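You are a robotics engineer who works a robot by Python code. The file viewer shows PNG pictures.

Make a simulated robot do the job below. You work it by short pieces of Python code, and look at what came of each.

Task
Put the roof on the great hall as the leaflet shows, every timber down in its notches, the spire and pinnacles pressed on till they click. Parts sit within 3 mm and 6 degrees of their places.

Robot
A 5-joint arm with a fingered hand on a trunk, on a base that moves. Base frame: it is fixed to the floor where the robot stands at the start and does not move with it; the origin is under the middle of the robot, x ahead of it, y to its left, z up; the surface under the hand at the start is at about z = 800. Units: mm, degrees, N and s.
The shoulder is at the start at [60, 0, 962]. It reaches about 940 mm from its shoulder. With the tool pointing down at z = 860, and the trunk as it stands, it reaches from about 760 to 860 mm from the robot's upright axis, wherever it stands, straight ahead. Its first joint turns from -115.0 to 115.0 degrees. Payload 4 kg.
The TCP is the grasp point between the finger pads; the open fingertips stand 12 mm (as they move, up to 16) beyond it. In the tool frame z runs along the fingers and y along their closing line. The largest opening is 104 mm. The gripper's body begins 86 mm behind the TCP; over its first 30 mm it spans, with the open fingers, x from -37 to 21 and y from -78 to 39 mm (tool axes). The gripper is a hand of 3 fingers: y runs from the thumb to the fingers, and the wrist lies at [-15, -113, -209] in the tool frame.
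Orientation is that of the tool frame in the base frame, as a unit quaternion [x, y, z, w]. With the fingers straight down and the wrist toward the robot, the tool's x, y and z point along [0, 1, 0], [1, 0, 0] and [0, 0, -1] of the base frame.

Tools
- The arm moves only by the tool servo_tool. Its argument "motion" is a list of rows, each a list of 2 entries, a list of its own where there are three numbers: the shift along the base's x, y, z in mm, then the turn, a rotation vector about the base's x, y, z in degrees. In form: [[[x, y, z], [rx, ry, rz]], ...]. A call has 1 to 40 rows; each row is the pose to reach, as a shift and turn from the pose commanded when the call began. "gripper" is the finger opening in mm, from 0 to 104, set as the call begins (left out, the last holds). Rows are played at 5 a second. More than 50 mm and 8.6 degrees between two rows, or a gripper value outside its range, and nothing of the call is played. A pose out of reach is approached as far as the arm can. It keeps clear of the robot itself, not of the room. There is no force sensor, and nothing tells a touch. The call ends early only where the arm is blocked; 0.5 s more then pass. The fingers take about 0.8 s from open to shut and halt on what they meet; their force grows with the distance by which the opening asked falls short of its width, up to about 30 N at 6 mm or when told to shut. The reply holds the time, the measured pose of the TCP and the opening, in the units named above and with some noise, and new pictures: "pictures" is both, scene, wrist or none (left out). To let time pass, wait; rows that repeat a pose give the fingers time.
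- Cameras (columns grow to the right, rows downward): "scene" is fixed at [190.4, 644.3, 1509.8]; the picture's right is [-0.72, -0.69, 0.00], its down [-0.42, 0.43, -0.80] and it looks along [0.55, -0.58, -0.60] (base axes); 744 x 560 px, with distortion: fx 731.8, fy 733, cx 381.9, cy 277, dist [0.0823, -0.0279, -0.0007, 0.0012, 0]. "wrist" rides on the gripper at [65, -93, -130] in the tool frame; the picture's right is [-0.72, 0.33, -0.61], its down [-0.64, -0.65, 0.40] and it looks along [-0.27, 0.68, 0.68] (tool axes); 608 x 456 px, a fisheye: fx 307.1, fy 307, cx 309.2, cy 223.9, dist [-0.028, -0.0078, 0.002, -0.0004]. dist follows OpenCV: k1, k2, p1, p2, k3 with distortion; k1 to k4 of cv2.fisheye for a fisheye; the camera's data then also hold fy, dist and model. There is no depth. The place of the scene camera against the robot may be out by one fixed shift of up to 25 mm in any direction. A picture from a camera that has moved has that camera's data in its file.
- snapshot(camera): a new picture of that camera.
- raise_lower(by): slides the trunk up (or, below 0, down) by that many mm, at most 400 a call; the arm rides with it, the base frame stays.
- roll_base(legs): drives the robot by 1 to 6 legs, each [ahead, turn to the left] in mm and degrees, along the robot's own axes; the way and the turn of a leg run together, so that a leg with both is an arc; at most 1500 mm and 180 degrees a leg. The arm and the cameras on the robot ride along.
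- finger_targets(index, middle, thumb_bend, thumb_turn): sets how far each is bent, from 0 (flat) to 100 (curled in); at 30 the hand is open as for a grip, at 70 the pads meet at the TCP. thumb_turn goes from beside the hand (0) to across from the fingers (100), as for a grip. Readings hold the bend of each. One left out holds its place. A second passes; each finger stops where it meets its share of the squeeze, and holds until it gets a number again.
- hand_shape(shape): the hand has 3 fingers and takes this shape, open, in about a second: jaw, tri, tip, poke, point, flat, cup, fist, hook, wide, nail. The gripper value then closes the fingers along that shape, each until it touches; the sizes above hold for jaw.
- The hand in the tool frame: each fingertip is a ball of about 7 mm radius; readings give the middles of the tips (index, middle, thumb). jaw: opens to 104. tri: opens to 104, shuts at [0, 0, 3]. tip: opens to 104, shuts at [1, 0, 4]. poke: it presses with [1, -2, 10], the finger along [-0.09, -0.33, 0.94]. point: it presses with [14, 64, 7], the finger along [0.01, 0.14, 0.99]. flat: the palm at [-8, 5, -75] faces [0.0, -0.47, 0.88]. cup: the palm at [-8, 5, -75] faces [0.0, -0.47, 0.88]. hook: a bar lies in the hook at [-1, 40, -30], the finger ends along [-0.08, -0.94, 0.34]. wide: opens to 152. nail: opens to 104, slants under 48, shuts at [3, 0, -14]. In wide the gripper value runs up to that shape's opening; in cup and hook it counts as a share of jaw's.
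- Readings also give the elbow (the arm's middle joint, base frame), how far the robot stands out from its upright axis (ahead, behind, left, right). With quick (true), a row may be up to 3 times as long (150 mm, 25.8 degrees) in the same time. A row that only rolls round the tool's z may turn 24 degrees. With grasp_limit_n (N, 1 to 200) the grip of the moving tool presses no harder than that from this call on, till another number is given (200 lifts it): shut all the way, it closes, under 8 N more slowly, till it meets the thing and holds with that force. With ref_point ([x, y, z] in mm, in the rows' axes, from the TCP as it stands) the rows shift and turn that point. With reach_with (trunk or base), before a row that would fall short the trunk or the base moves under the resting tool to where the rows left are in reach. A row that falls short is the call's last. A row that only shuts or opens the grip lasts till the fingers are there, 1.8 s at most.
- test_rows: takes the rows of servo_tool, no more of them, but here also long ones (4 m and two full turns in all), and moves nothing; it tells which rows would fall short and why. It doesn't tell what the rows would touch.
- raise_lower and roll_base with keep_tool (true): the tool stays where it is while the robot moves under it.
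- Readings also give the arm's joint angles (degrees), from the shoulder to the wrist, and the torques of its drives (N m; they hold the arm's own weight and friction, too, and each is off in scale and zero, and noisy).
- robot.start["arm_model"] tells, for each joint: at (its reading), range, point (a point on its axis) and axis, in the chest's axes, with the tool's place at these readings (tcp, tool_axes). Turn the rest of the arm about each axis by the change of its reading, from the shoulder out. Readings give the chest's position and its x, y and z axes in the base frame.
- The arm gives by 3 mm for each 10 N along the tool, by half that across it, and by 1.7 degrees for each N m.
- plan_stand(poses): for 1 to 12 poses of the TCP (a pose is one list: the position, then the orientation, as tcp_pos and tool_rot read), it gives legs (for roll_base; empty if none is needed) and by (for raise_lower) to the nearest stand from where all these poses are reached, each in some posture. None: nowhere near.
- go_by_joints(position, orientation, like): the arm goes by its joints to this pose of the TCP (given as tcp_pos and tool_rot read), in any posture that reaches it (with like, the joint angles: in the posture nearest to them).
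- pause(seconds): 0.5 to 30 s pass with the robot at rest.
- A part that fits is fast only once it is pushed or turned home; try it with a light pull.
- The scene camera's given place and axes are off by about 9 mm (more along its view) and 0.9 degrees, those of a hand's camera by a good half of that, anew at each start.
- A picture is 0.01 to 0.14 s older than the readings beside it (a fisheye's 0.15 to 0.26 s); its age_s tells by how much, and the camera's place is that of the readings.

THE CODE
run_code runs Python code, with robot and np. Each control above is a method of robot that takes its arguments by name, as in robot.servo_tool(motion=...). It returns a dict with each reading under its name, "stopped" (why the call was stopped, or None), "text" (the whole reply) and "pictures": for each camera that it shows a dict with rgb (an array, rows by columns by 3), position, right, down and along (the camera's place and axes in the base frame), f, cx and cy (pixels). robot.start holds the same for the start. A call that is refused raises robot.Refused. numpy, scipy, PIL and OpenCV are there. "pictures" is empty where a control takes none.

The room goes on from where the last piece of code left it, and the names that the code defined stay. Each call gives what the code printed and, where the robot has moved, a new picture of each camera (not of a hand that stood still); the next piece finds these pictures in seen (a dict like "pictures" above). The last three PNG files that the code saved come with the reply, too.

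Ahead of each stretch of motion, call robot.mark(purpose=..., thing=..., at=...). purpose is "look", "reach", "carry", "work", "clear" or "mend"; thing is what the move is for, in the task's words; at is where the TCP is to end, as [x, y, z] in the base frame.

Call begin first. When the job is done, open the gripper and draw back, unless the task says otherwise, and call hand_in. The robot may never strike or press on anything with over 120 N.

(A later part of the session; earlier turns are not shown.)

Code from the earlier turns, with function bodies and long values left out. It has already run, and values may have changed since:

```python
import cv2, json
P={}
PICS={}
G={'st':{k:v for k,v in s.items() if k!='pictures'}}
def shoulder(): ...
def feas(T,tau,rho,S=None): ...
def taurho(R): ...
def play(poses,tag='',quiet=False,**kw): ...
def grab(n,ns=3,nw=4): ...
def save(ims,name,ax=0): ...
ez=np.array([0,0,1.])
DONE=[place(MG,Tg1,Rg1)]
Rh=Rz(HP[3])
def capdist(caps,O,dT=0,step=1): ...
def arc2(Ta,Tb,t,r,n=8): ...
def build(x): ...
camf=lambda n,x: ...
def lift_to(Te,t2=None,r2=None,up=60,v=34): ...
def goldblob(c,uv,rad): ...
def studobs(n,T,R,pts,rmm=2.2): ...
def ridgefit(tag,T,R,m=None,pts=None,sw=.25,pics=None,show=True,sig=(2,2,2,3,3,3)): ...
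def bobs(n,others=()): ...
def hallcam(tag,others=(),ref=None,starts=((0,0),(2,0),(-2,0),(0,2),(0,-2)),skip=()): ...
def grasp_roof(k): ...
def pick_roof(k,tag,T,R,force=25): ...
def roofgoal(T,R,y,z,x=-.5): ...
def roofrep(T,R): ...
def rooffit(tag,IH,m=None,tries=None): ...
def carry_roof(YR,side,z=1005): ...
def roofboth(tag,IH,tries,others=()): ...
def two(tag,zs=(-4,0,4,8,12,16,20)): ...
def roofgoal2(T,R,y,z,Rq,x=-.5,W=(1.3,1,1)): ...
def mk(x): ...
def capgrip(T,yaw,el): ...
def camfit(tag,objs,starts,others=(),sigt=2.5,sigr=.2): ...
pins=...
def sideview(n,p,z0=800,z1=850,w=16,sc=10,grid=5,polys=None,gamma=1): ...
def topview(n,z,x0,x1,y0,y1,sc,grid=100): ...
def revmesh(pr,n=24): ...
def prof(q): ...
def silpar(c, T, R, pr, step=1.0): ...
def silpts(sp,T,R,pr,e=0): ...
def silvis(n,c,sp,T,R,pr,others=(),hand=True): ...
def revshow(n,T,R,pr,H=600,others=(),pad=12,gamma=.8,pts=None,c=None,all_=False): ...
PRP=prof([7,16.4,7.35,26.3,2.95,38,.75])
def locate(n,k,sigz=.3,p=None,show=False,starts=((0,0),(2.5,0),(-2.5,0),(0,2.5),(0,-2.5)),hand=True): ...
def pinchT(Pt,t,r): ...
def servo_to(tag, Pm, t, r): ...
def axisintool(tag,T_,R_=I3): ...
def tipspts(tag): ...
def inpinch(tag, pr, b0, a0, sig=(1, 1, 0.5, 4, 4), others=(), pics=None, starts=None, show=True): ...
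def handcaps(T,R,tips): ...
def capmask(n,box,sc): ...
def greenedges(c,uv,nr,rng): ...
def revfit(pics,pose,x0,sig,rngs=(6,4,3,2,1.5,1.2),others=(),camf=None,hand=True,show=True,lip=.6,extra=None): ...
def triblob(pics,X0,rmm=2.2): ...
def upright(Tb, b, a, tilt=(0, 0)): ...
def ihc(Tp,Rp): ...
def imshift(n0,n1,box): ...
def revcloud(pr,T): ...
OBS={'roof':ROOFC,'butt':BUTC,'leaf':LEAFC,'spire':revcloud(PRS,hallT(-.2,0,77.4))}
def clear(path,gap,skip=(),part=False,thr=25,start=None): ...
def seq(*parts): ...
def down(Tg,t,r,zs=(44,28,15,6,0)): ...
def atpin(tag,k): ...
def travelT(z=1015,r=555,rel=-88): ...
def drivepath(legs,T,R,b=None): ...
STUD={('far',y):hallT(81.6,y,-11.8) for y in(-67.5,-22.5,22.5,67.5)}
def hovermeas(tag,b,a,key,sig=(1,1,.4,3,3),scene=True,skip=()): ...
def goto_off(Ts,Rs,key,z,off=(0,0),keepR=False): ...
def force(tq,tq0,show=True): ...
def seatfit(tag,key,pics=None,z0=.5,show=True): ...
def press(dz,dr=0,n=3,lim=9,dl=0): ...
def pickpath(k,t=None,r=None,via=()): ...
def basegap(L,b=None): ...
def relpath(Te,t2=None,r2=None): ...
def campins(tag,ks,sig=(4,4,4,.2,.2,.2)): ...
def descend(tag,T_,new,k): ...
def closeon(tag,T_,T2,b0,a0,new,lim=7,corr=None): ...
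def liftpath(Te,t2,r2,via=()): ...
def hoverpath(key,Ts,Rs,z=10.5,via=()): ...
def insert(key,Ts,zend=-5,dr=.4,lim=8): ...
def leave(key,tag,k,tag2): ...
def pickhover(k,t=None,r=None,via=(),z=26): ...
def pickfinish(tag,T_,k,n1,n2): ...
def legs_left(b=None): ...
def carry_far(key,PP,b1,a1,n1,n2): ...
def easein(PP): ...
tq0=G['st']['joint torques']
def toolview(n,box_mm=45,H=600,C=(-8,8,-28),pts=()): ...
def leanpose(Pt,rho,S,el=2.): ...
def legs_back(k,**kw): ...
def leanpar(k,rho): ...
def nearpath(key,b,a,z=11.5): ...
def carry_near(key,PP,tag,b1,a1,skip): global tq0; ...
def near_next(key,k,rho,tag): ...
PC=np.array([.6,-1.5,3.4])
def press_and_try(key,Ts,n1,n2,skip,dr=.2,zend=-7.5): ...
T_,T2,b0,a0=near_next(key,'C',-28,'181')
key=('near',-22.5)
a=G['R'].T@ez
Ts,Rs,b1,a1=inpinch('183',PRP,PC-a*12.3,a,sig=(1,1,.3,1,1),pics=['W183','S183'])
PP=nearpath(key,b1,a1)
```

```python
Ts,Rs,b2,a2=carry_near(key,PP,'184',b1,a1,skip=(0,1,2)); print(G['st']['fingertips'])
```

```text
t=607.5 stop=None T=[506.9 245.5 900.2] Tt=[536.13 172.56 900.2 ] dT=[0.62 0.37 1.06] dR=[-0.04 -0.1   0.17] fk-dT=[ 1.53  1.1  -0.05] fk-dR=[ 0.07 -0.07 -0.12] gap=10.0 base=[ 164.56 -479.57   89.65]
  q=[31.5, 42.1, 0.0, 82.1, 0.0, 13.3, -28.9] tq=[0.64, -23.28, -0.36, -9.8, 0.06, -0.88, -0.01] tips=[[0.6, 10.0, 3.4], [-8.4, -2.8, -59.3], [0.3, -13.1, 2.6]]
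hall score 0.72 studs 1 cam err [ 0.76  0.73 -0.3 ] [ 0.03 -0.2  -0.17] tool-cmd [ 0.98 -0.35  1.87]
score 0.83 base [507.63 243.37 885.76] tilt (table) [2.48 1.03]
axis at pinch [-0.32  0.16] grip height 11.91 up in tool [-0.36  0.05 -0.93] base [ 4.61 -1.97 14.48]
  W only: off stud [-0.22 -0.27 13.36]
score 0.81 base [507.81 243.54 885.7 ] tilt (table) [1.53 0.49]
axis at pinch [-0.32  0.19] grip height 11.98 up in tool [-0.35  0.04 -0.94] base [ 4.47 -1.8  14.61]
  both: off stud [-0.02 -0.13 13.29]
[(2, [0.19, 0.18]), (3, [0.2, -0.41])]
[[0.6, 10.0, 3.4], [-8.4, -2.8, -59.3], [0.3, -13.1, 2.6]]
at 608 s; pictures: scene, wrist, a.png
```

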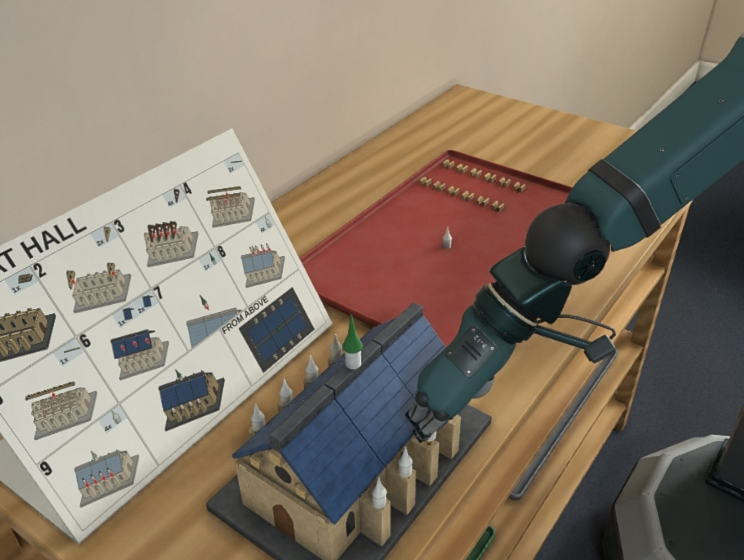

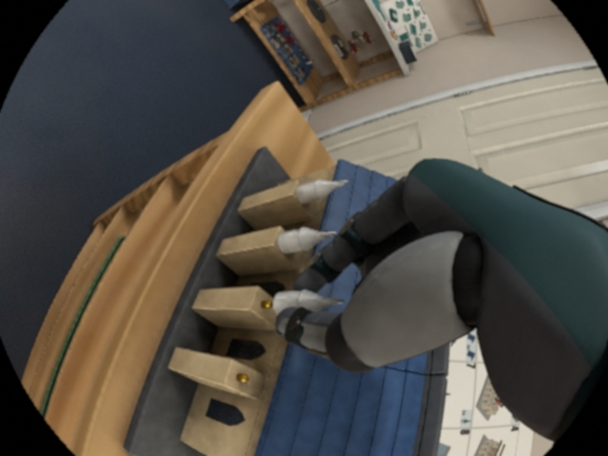

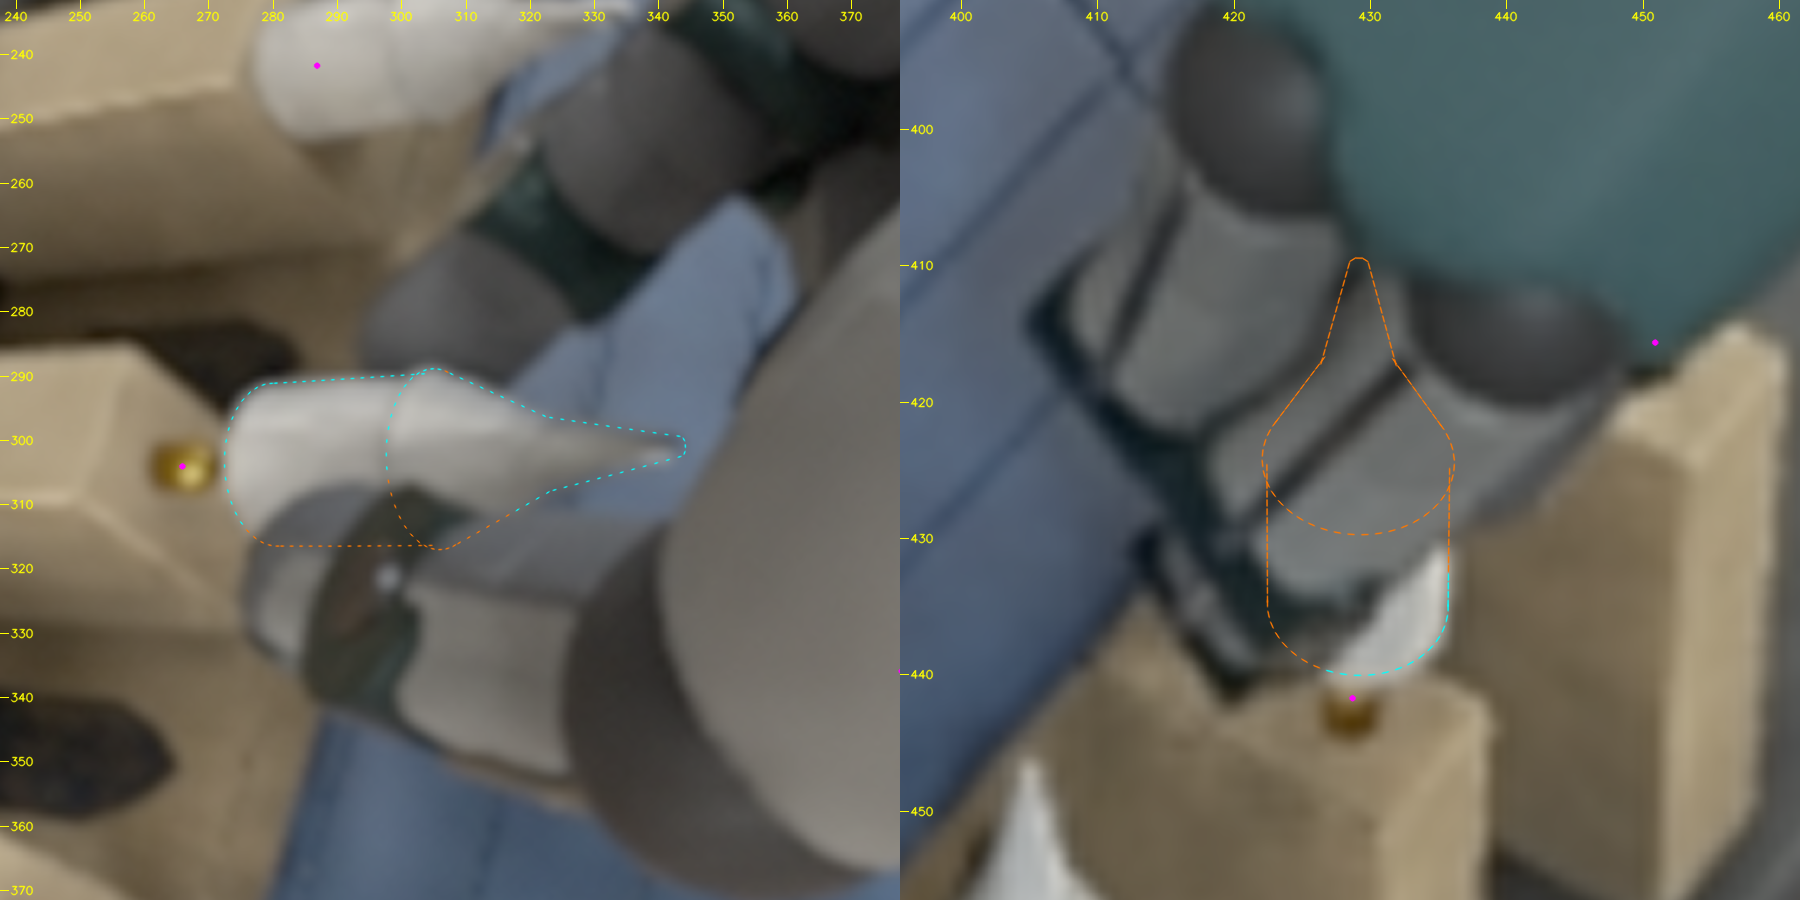

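```python
def press_home(key,Ts,n1,skip,dr=.2,zend=-6.5,lim=10):
    t,r,_=taurho(G['R']); T0_=G['T'].copy(); off=Ts-STUD[key]; d=np.r_[(T0_-shoulder())[:2],0]; d/=np.linalg.norm(d); z0=off[2]; lat=-np.r_[off[:2],0]
    zs=[z0-2]+[z for z in(8.5,5.5,2.5,-1,-4.3) if z<z0-3]+[zend]; ps=[T0_+lat+d*dr*np.clip((8-z)/6,0,1)+ez*(z-z0) for z in zs]
    robot.mark(purpose='work',thing='pinnacle',at=(T0_+lat-ez*z0).tolist())
    play([(p,feas(p,t,r)) for p in ps],gripper=0,grasp_limit_n=lim); f=force(G['st']['joint torques'],tq0)
    grab(n1); hallcam(n1,skip=skip); o=seatfit(n1,key,pics=[['W'+n1]]); im=revshow('W'+n1,STUD[key],Rh,PRP,H=700,pad=25,gamma=.7); save([im],'a.png',1); return f,o,im
def light_pull(key,f,o,im,n2,skip,lim=10):
    f=press(-(f[0]+3.8)/1.73,0,n=3,lim=lim); grab(n2); hallcam(n2,skip=skip); o2=seatfit(n2,key,pics=[['W'+n2]]); print('HOLDS' if f[0]<-2 and o2[-1][2]-o[-1][2]<.4 else 'CHECK')
    save([im,revshow('W'+n2,STUD[key],Rh,PRP,H=700,pad=25,gamma=.7)],'a.png',1)
f,o,im=press_home(key,Ts,'185',(0,1,2))
if o[-1][2]<.45 and 8.5<f[0]<15: light_pull(key,f,o,im,'186',(0,1,2))
else: print('not seated / check')
```

```text
t=609.1 stop=None T=[505.9 244.2 887.4] Tt=[534.96 171.42 887.4 ] dT=[-0.46 -1.24  8.05] dR=[ 0.2  -0.21  0.09] fk-dT=[-0.92  2.31 -0.53] fk-dR=[ 0.11 -0.01 -0.02] gap=9.2 base=[ 161.93 -480.31   89.65]
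  q=[31.4, 43.4, 0.0, 82.6, 0.0, 11.3, -28.8] tq=[0.73, -14.36, -0.32, -3.69, 0.03, 0.43, 0.05] tips=[[0.6, 10.0, 3.4], [-7.7, -1.7, -59.2], [-0.1, -11.7, 3.0]]
force on hand: up 13.1  outward -0.4  left 0.1 res [ 0.17 -0.37  0.03]
hall score 0.76 studs 1 cam err [ 0.84 -0.4   0.55] [ 0.1  -0.   -0.02] tool-cmd [ 0.11 -0.39  6.71]
['W185'] [-0.1   0.14  0.53 -0.33 -0.03] 0.86
not seated / check
at 609 s; pictures: scene, wrist, a.png
```

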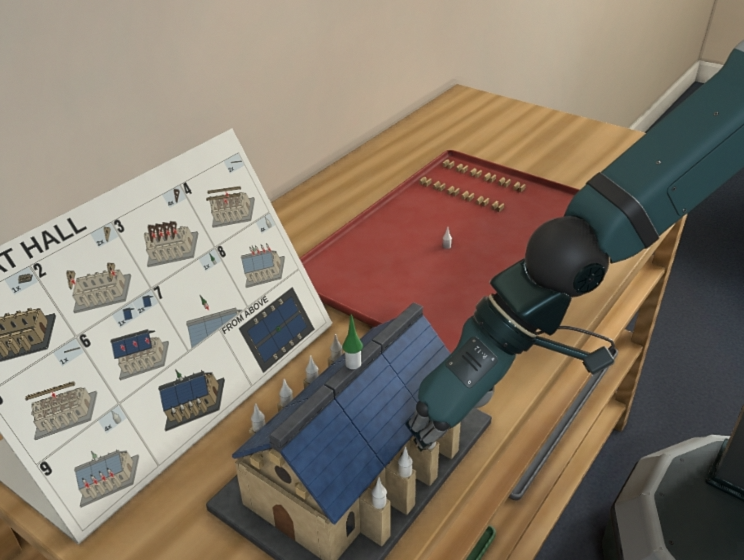

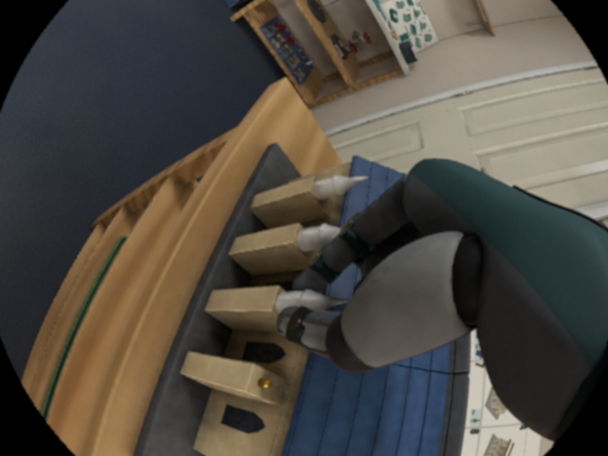

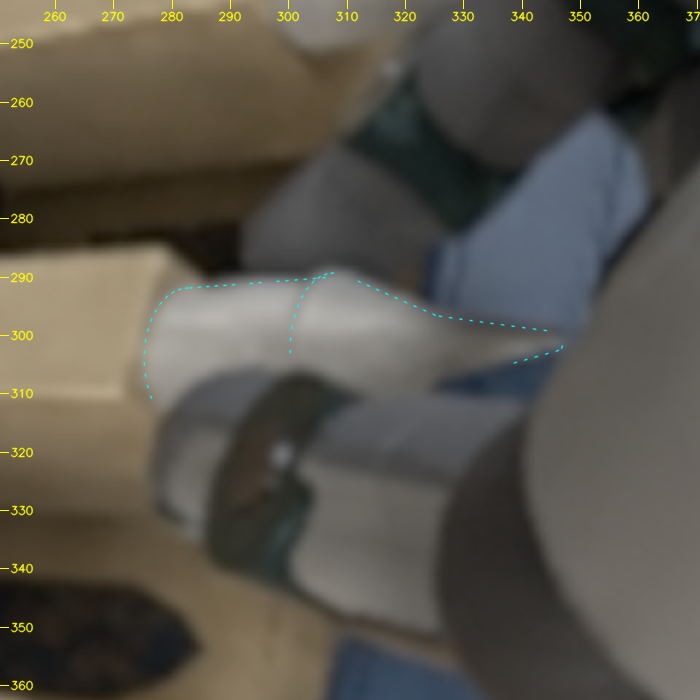

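```python
light_pull(key,f,o,im,'186',(0,1,2))
```

```text
t=610.1 stop=None T=[506.3 244.6 888.2] Tt=[535.41 171.76 888.2 ] dT=[-0.06 -0.84 -0.91] dR=[ 0.09 -0.1   0.23] fk-dT=[ 0.76  1.39 -0.17] fk-dR=[-0.13  0.03 -0.01] gap=9.1 base=[ 164.49 -480.06   89.64]
  q=[31.4, 43.1, 0.0, 82.5, 0.0, 12.0, -28.8] tq=[0.5, -25.61, -0.35, -10.68, 0.01, -0.97, 0.03] tips=[[0.6, 10.0, 3.4], [-7.7, -1.7, -59.2], [-0.3, -13.1, 2.8]]
force on hand: up -3.7  outward 1.9  left -0.2 res [ 0.03 -0.06  0.01]
hall score 0.76 studs 1 cam err [ 1.68  0.27 -1.93] [ 0.21 -0.09  0.04] tool-cmd [ 0.24 -0.5  -1.99]
['W186'] [-0.08  0.12  0.39  0.    0.04] 0.76
HOLDS
at 610 s; pictures: scene, wrist, a.png
```

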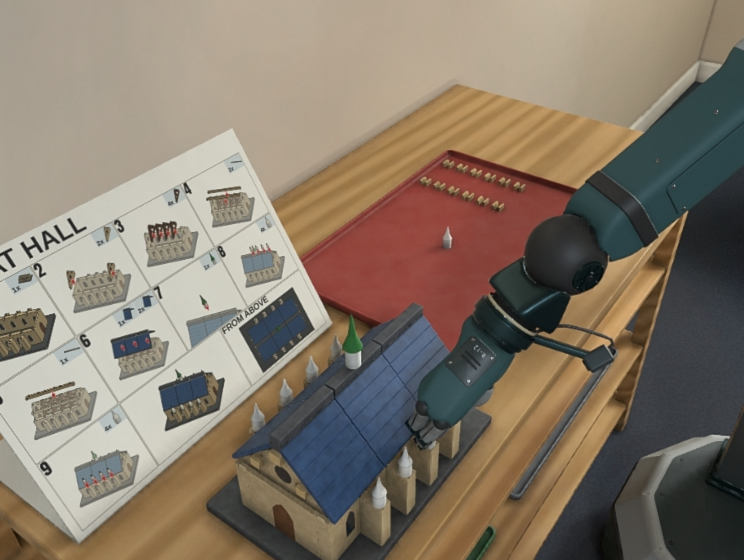

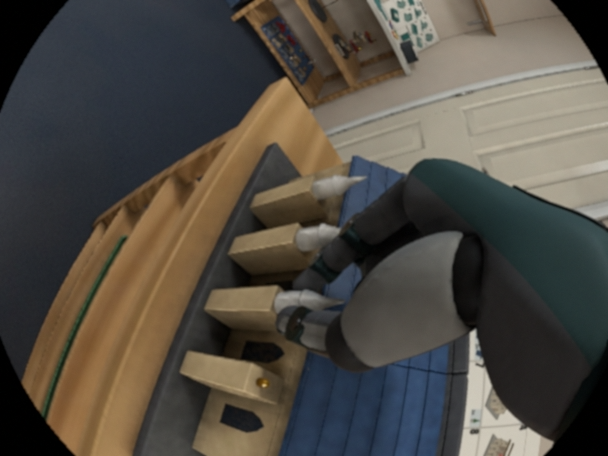

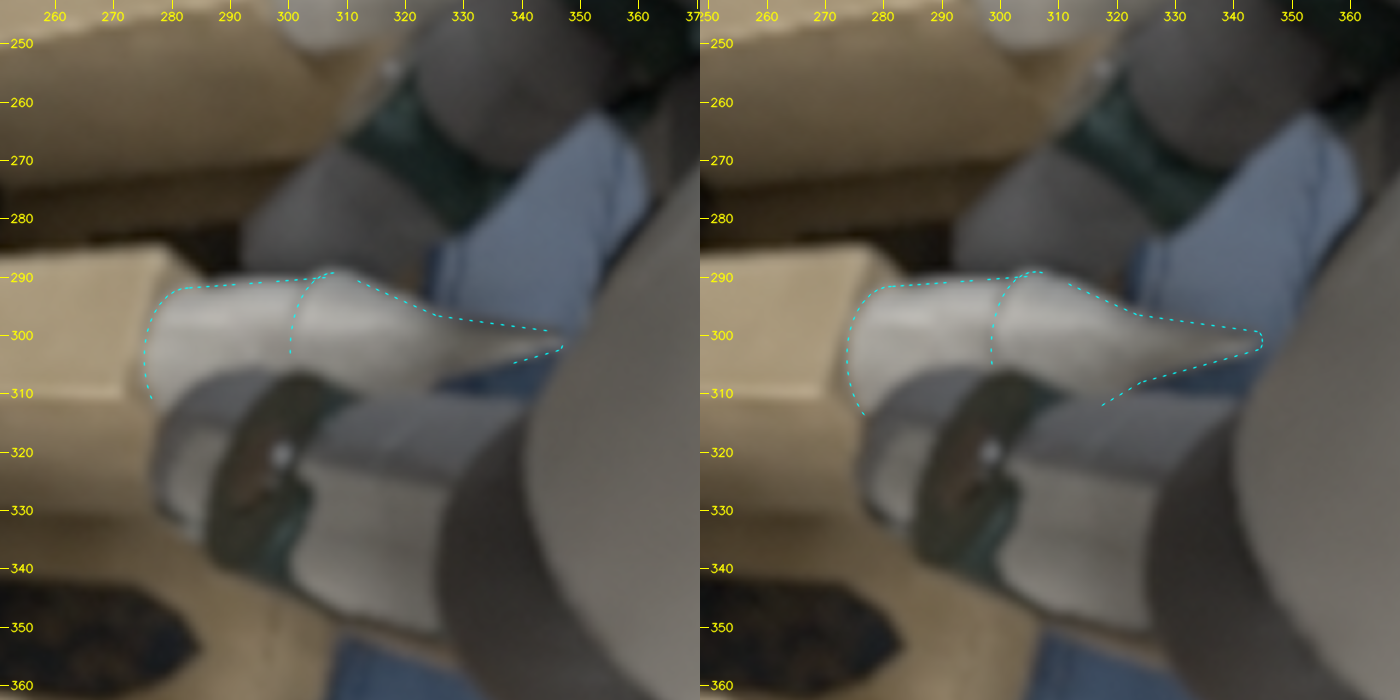

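```python
T_,T2,b0,a0=near_next(key,'D',-31,'187')
```

```text
{'roof': (3.9, 'ix1', [535.0, 173.0, 889.0]), 'butt': (7.9, 'th1', [535.0, 173.0, 889.0]), 'pnear22.5': (8.0, 'ix2', [535.0, 173.0, 889.0]), 'pnear-22.5': (1.5, 'th1', [535.0, 173.0, 891.0])}
{'roof': (41.5, 'ix1', [528.0, 169.0, 941.0]), 'pnear22.5': (30.9, 'ix1', [528.0, 169.0, 941.0]), 'pnear-22.5': (24.6, 'ix1', [528.0, 166.0, 942.0]), 'D': (10.7, 'th1', [764.0, -233.0, 848.0])}
every row is in reach
fingertips at the  23
t=615.4 stop=None T=[ 789.9 -125.3  849.2] Tt=[ 764.77 -234.01  849.2 ] dT=[ 0.46 -1.12  0.76] dR=[ 0.08  0.01 -0.19] fk-dT=[ 1.48  1.01 -0.53] fk-dR=[-0.05 -0.08  0.12] gap=24.1 base=[ 164.56 -480.28   89.64]
  q=[71.9, 37.2, 0.0, 102.0, 0.0, -2.8, -31.0] tq=[0.7, -20.73, -0.42, -8.28, 0.06, -0.91, -0.02] tips=[[0.1, 19.3, 4.0], [-9.1, -4.6, -47.3], [0.3, -21.3, 3.2]]
['S187'] [-0.04 -0.02  0.04 -0.05 -0.4 ] 0.81
[ 786.91 -125.57  805.9 ] 0.88 [ 788.59 -125.82  805.99] 0.9
axis at pinch [ 3.19 -0.56] grip height 38.0 up in tool [-0.35  0.04 -0.93] base [17.29 -3.47 38.89]
(array([ 787.3 , -125.59,  805.52]), 0.8769907674130533)
at 615 s; pictures: scene, wrist, a.png
```

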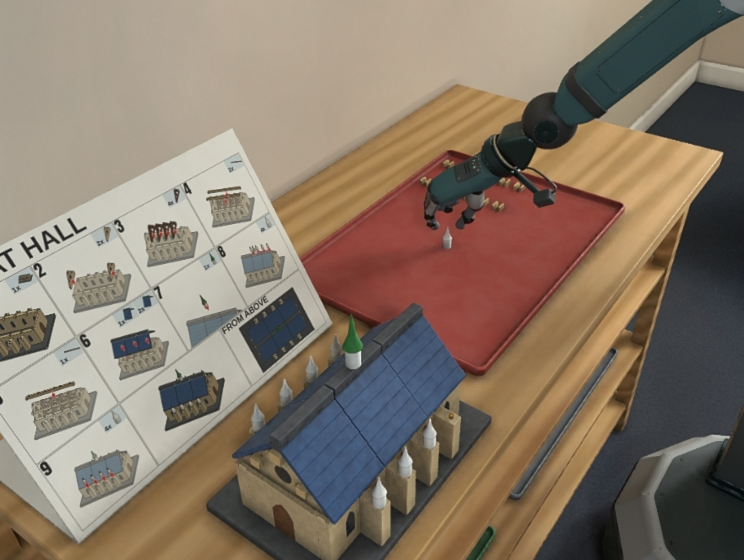

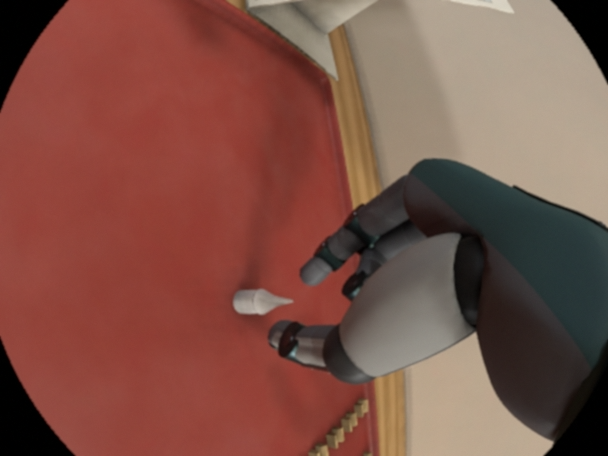

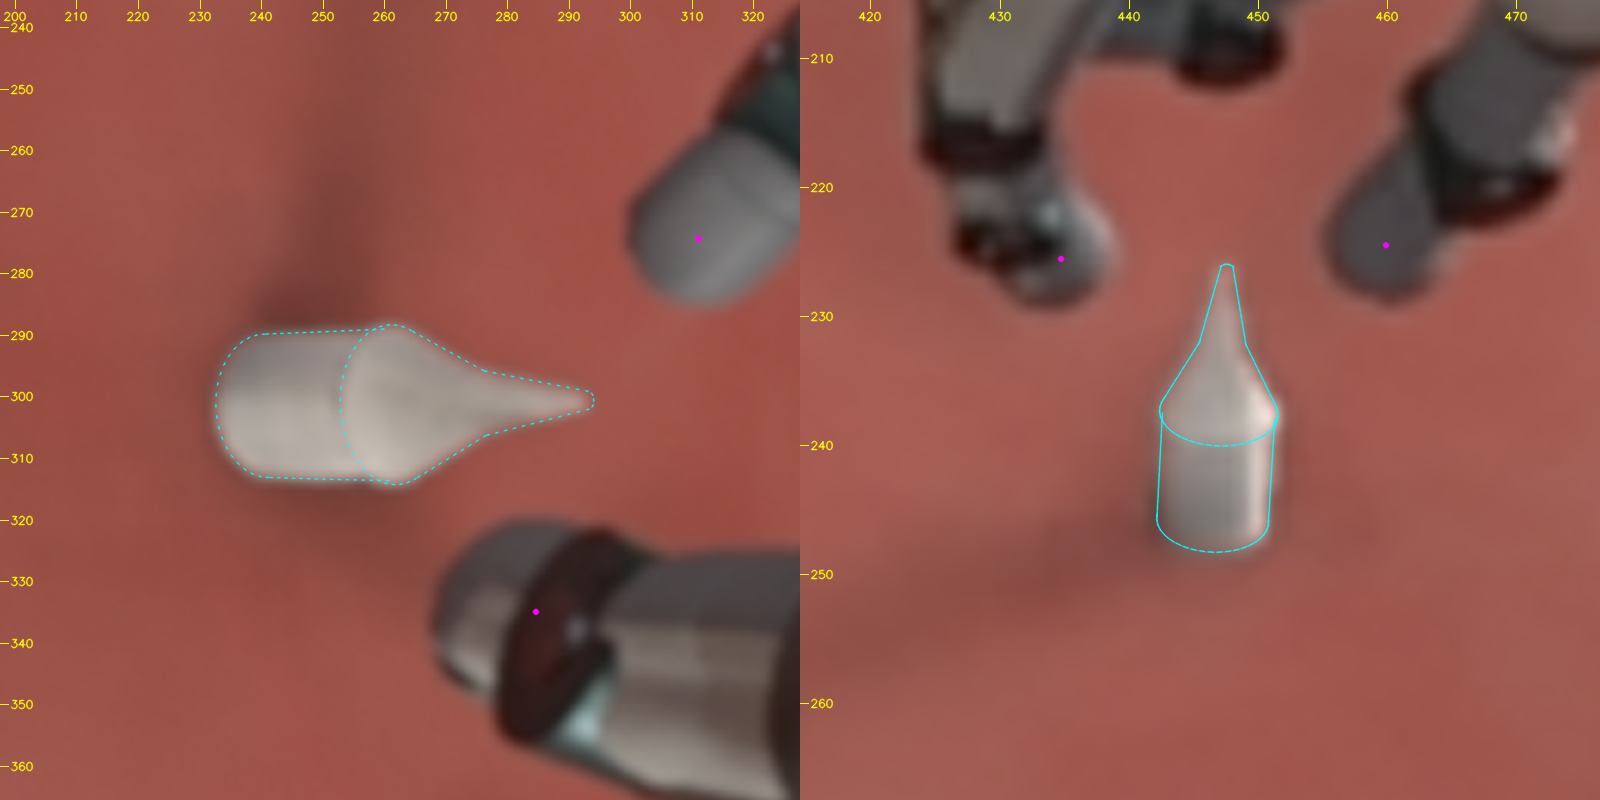

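```python
Ts,Rs,b1,a1=pickfinish('187',T_,'D','188','189'); del OBS['D']; print(G['st']['fingertips'])
a=G['R'].T@ez; Ts,Rs,b1,a1=inpinch('189',PRP,PC-a*(PC[2]-b1[2])/a1[2],a,sig=(1,1,.3,1,1),pics=['W189','S189'])
save([revshow('W189',Ts,Rs,PRP,H=700,pad=25,all_=True),revshow('S189',Ts,Rs,PRP,H=700,pad=15,all_=True)],'a.png',1)
key=('near',-67.5); PP=nearpath(key,b1,a1)
```

```text
shift [ -2.62   1.53 -26.  ]
t=616.5 stop=None T=[ 786.4 -123.8  822. ] Tt=[ 761.52 -232.04  822.  ] dT=[-0.41 -1.15 -0.44] dR=[ 0.12 -0.1  -0.17] fk-dT=[1.68 1.83 0.98] fk-dR=[0.09 0.01 0.  ] gap=24.1 base=[ 164.46 -480.26   89.65]
  q=[71.6, 40.0, 0.0, 102.4, 0.0, -6.1, -30.8] tq=[0.16, -21.3, -0.34, -8.23, 0.04, -0.88, 0.03] tips=[[0.1, 19.3, 4.0], [-9.1, -4.6, -47.3], [0.3, -21.3, 3.2]]
[ 787.69 -124.62  806.14] 0.85 [ 788.09 -125.75  805.99] 0.71
axis at pinch [-1.13  0.29] grip height 13.77 up in tool [-0.35  0.04 -0.93] base [ 4.35 -1.75 16.27]
corr [np.float64(-0.7942208208868394), np.float64(0.14691812292836304), np.float64(0.4645591518140524)]
t=617.4 stop=None T=[ 787.7 -123.7  821.8] Tt=[ 762.82 -232.12  821.8 ] dT=[ 0.09 -0.58 -0.49] dR=[ 0.12 -0.1  -0.09] fk-dT=[0.96 0.62 0.55] fk-dR=[-0.02  0.07 -0.03] gap=6.3 base=[ 164.45 -480.36   89.65]
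  q=[71.7, 40.1, 0.0, 102.3, 0.0, -6.0, -30.9] tq=[0.49, -21.44, -0.35, -7.9, 0.04, -0.76, 0.01] tips=[[0.9, 12.4, 5.9], [-9.1, -4.6, -47.3], [-0.9, -14.4, 4.4]]
score 0.86 base [ 787.98 -126.72  805.97] tilt (table) [ 1.34 -0.89]
axis at pinch [-0.86  0.79] grip height 13.37 up in tool [-0.38  0.04 -0.92] base [ 4.82 -1.31 15.76]
[[0.9, 12.4, 5.9], [-9.1, -4.6, -47.3], [-0.9, -14.4, 4.4]]
score 0.74 base [ 788.28 -126.7   805.92] tilt (table) [ 0.14 -0.73]
axis at pinch [-0.86  0.81] grip height 13.42 up in tool [-0.36  0.03 -0.93] base [ 4.63 -1.11 15.89]
hover [534.36 126.43 900.42] 43.583517686651234 -31.937523802936493 pinch az 81.46897459224093
{'roof': (4.4, 'part', [534.0, 126.0, 900.0]), 'pnear-22.5': (16.7, 'ix2', [534.0, 126.0, 900.0]), 'butt': (9.3, 'part', [534.0, 126.0, 900.0])}
{'roof': (4.8, 'ix1', [535.0, 126.0, 891.0]), 'butt': (4.9, 'th1', [535.0, 126.0, 888.0]), 'pnear-22.5': (13.3, 'ix2', [535.0, 126.0, 888.0])}
every row is in reach
fingerti 20
at 617 s; pictures: scene, wrist, a.png
```

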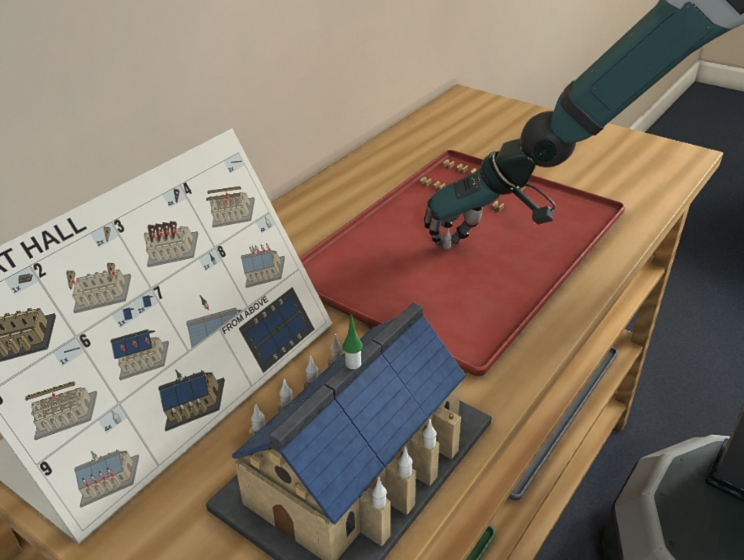

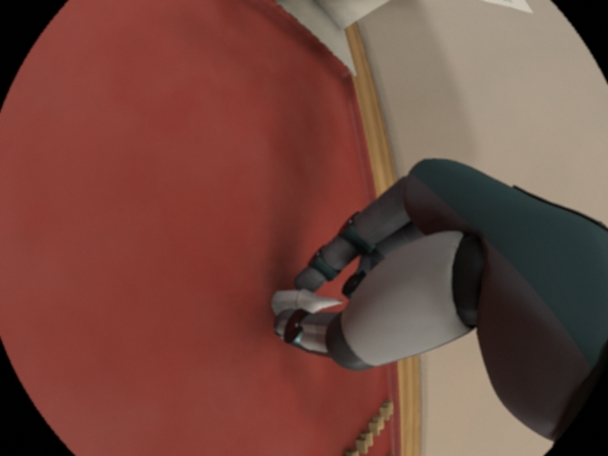

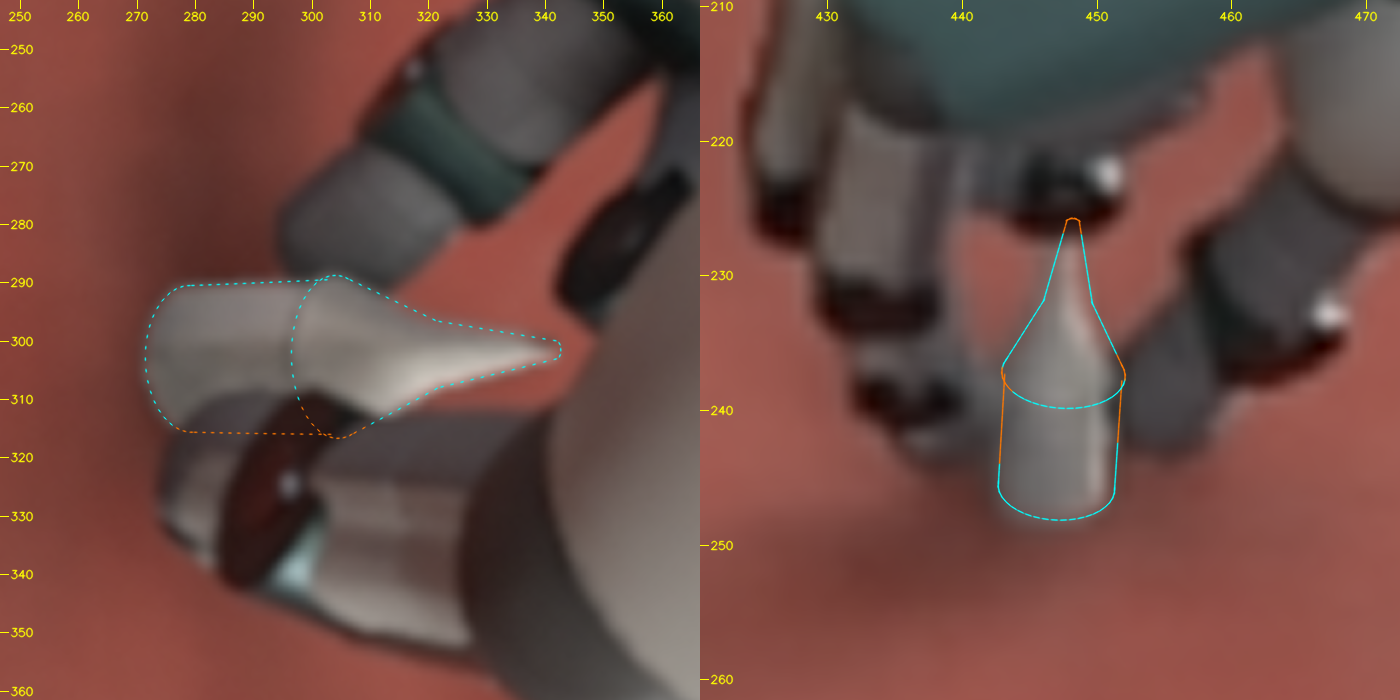

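```python
grab('190'); 
ims=[cv2.resize(np.ascontiguousarray(PICS[n]['rgb'][245:360,255:370]).astype(np.uint8),(600,600),interpolation=cv2.INTER_CUBIC) for n in('W183','W189','W190')]
from PIL import Image
Image.fromarray(np.hstack(ims)).save('a.png'); print({k:G['st'][k] for k in('bend','finger_gap','t')}, PICS['W183']['st']['bend'])
```

```text
{'bend': [64.0, 93.0, 67.0, 100.0], 'finger_gap': 6.3, 't': 617.4} [67.0, 97.0, 66.0, 100.0]
at 617 s; pictures: a.png
```

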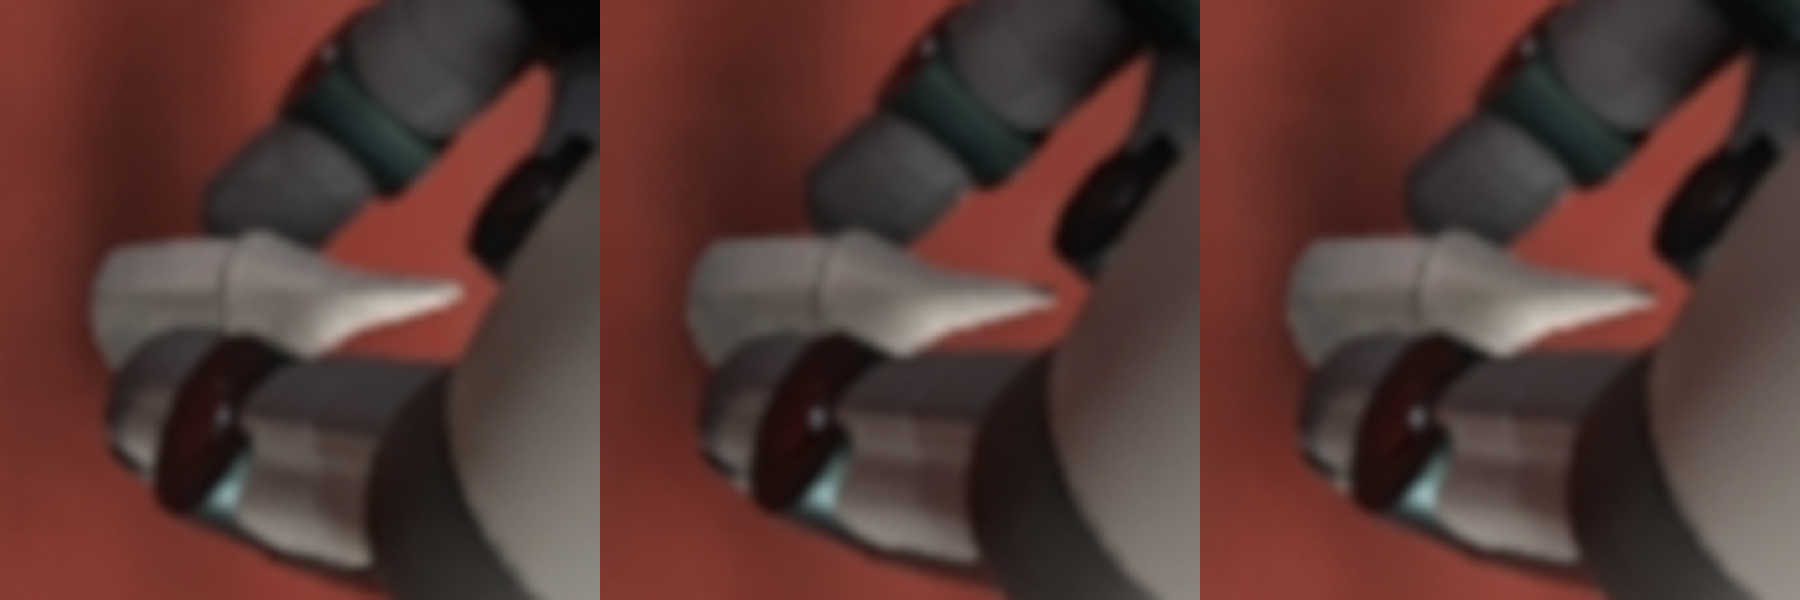

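```python
play([(G['T'].copy(),G['R'])],gripper=0,grasp_limit_n=7); grab('191'); P['e_tW191'][:]=P['e_tW189']
a=G['R'].T@ez; Ts,Rs,b1,a1=inpinch('191',PRP,b1,a,sig=(1,1,.3,1.3,1.3),pics=['W191','S191'])
save([revshow('W191',Ts,Rs,PRP,H=700,pad=25,all_=True),revshow('S191',Ts,Rs,PRP,H=700,pad=15,all_=True)],'a.png',1)
PP=nearpath(key,b1,a1)
```

```text
t=618.1 stop=None T=[ 787.7 -123.7  821.6] Tt=[ 762.82 -232.12  821.6 ] dT=[ 0.09 -0.58 -0.69] dR=[ 0.12 -0.1  -0.09] fk-dT=[0.95 0.62 0.72] fk-dR=[-0.02  0.07 -0.03] gap=9.5 base=[ 164.45 -480.36   89.65]
  q=[71.7, 40.1, 0.0, 102.3, 0.0, -6.0, -30.9] tq=[0.53, -21.59, -0.37, -8.25, 0.02, -0.79, 0.01] tips=[[0.6, 10.9, 4.2], [-9.6, -4.0, -54.7], [-0.6, -13.5, 2.7]]
score 0.8 base [ 788.33 -127.11  806.04] tilt (table) [2.02 1.31]
axis at pinch [-1.13  1.18] grip height 13.19 up in tool [-0.36  0.08 -0.93] base [ 4.22 -1.36 15.66]
hover [534.06 126.   900.09] 45.994663868247834 -30.01416208095192 pinch az 79.98013100756553
{'roof': (4.6, 'part', [534.0, 126.0, 900.0]), 'pnear-22.5': (17.7, 'ix2', [534.0, 126.0, 900.0]), 'butt': (8.9, 'part', [534.0, 126.0, 900.0])}
{'roof': (4.9, 'ix1', [535.0, 126.0, 891.0]), 'butt': (4.1, 'th1', [535.0, 126.0, 888.0]), 'pnear-22.5': (14.3, 'ix2', [535.0, 126.0, 888.0])}
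every row is in reach
fingerti 20
at 618 s; pictures: scene, wrist, a.png
```

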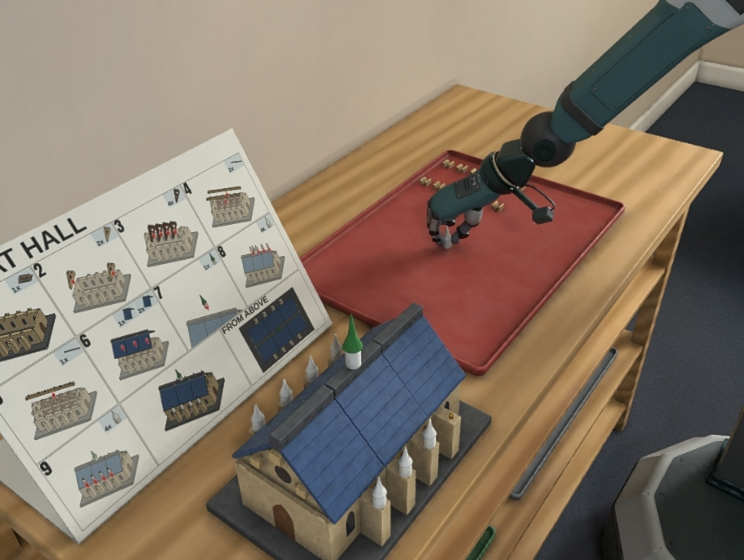

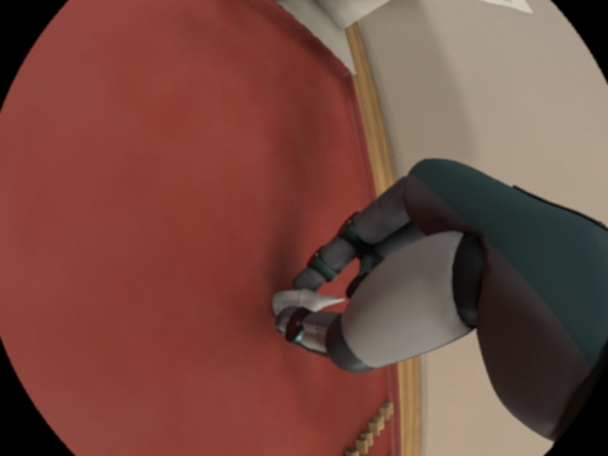

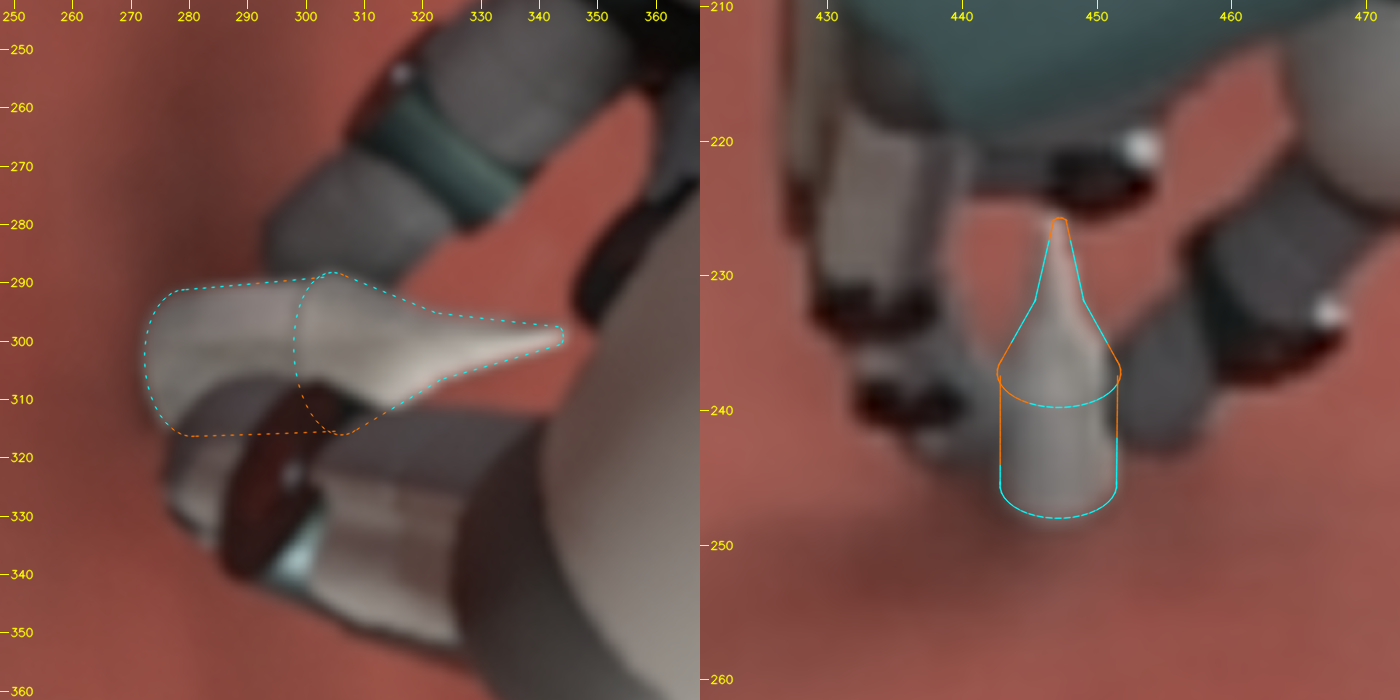

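```python
Ts,Rs,b2,a2=carry_near(key,PP,'192',b1,a1,skip=(0,1,2,3)); print(G['st']['fingertips'])
```

```text
t=622.5 stop=None T=[511.6 199.4 901.3] Tt=[534.37 126.26 901.3 ] dT=[0.27 0.3  1.21] dR=[ 0.27 -0.1  -0.11] fk-dT=[0.96 0.13 0.24] fk-dR=[-0.05  0.09 -0.07] gap=8.1 base=[ 164.35 -480.35   89.65]
  q=[33.4, 35.1, 0.0, 96.2, 0.0, 2.5, -29.9] tq=[0.29, -21.83, -0.44, -9.26, 0.05, -0.89, 0.02] tips=[[0.6, 10.9, 4.2], [-8.4, -3.0, -58.8], [0.8, -13.4, 3.2]]
hall score 0.71 studs 0 cam err [ 1.46  1.07 -0.95] [ 0.21 -0.24 -0.08] tool-cmd [ 0.93 -0.41  0.35]
score 0.82 base [513.5  199.02 884.15] tilt (table) [ 0.97 -1.57]
axis at pinch [-0.85  1.15] grip height 13.2 up in tool [-0.38  0.06 -0.92] base [ 4.81 -1.17 15.57]
  W only: off stud [-0.54 -0.01 11.74]
score 0.8 base [513.18 198.77 884.29] tilt (table) [ 1.84 -1.17]
axis at pinch [-0.7   1.02] grip height 13.0 up in tool [-0.4   0.07 -0.92] base [ 5.04 -1.41 15.3 ]
  both: off stud [-0.89 -0.21 11.89]
[(3, [-0.54, 0.24])]
[[0.6, 10.9, 4.2], [-8.4, -3.0, -58.8], [0.8, -13.4, 3.2]]
at 622 s; pictures: scene, wrist, a.png
```

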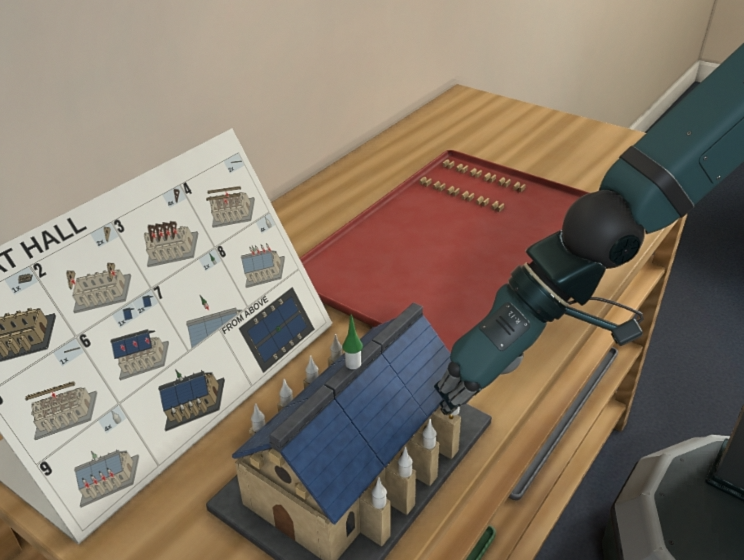

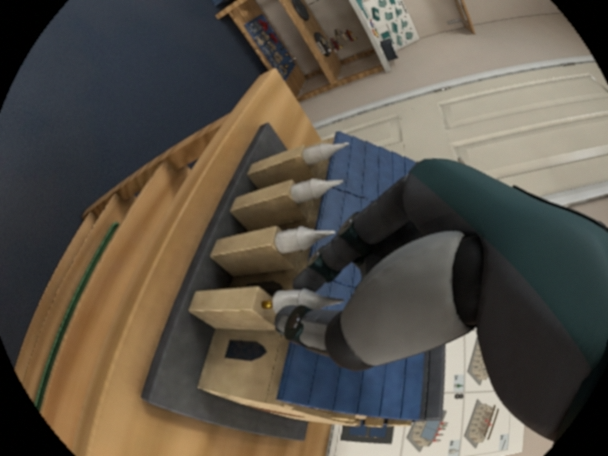

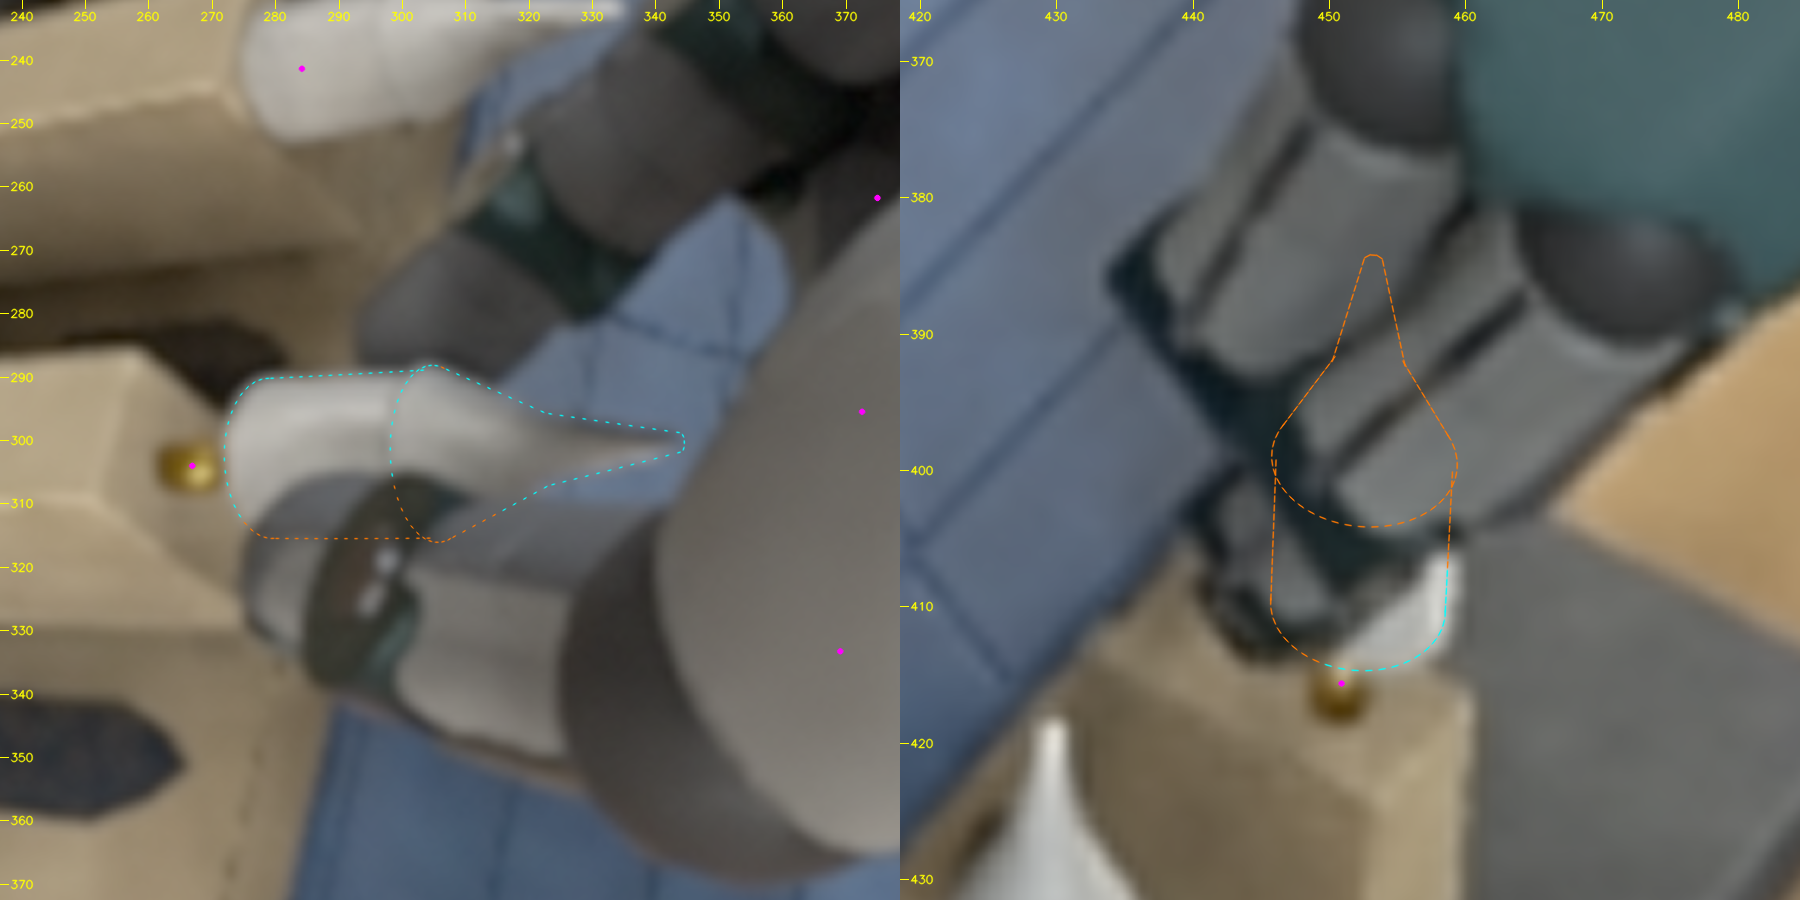

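```python
f,o,im=press_home(key,Ts,'193',(0,1,2,3),zend=-6.2)
if o[-1][2]<.6 and 9<f[0]<15: light_pull(key,f,o,im,'194',(0,1,2,3))
else: print('not seated / check')
```

```text
t=624.0 stop=None T=[511.  199.7 886.5] Tt=[533.82 126.64 886.5 ] dT=[-1.27  0.09  4.49] dR=[ 0.39 -0.24 -0.04] fk-dT=[ 2.63 -1.03  0.77] fk-dR=[-0.07  0.1  -0.11] gap=9.4 base=[ 163.39 -482.13   89.65]
  q=[33.5, 36.8, 0.0, 96.2, 0.0, 0.7, -30.0] tq=[0.77, -15.25, -0.29, -4.92, 0.03, 0.12, 0.05] tips=[[0.6, 10.9, 4.2], [-8.4, -3.0, -58.8], [0.1, -11.6, 2.6]]
force on hand: up 10.4  outward -1.2  left 0.7 res [ 0.09 -0.27  0.03]
hall score 0.71 studs 0 cam err [ 0.07  0.42 -0.34] [ 0.35 -0.35  0.05] tool-cmd [-0.04 -0.41  4.74]
['W193'] [-0.04  0.05  0.07  0.65  0.26] 0.84
t=625.7 stop=None T=[512.7 200.9 888.5] Tt=[535.67 127.59 888.5 ] dT=[ 0.43  1.29 -1.69] dR=[0.03 0.01 0.01] fk-dT=[-0.87 -1.17  0.96] fk-dR=[ 0.05 -0.03 -0.08] gap=8.7 base=[ 162.96 -480.86   89.64]
  q=[33.4, 36.5, 0.0, 96.1, 0.0, 1.3, -30.0] tq=[0.84, -23.34, -0.29, -11.56, 0.02, -1.28, -0.01] tips=[[0.6, 10.9, 4.2], [-8.4, -3.0, -58.8], [0.4, -11.4, 2.0]]
force on hand: up -2.4  outward -1.1  left 0.8 res [-0.27  0.77 -0.07]
hall score 0.72 studs 0 cam err [-0.62 -0.58 -0.81] [ 0.21 -0.26  0.02] tool-cmd [ 0.29 -0.24 -2.09]
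['W194'] [-0.03  0.07  0.02  0.83  0.12] 0.78
HOLDS
at 627 s; pictures: scene, wrist, a.png
```

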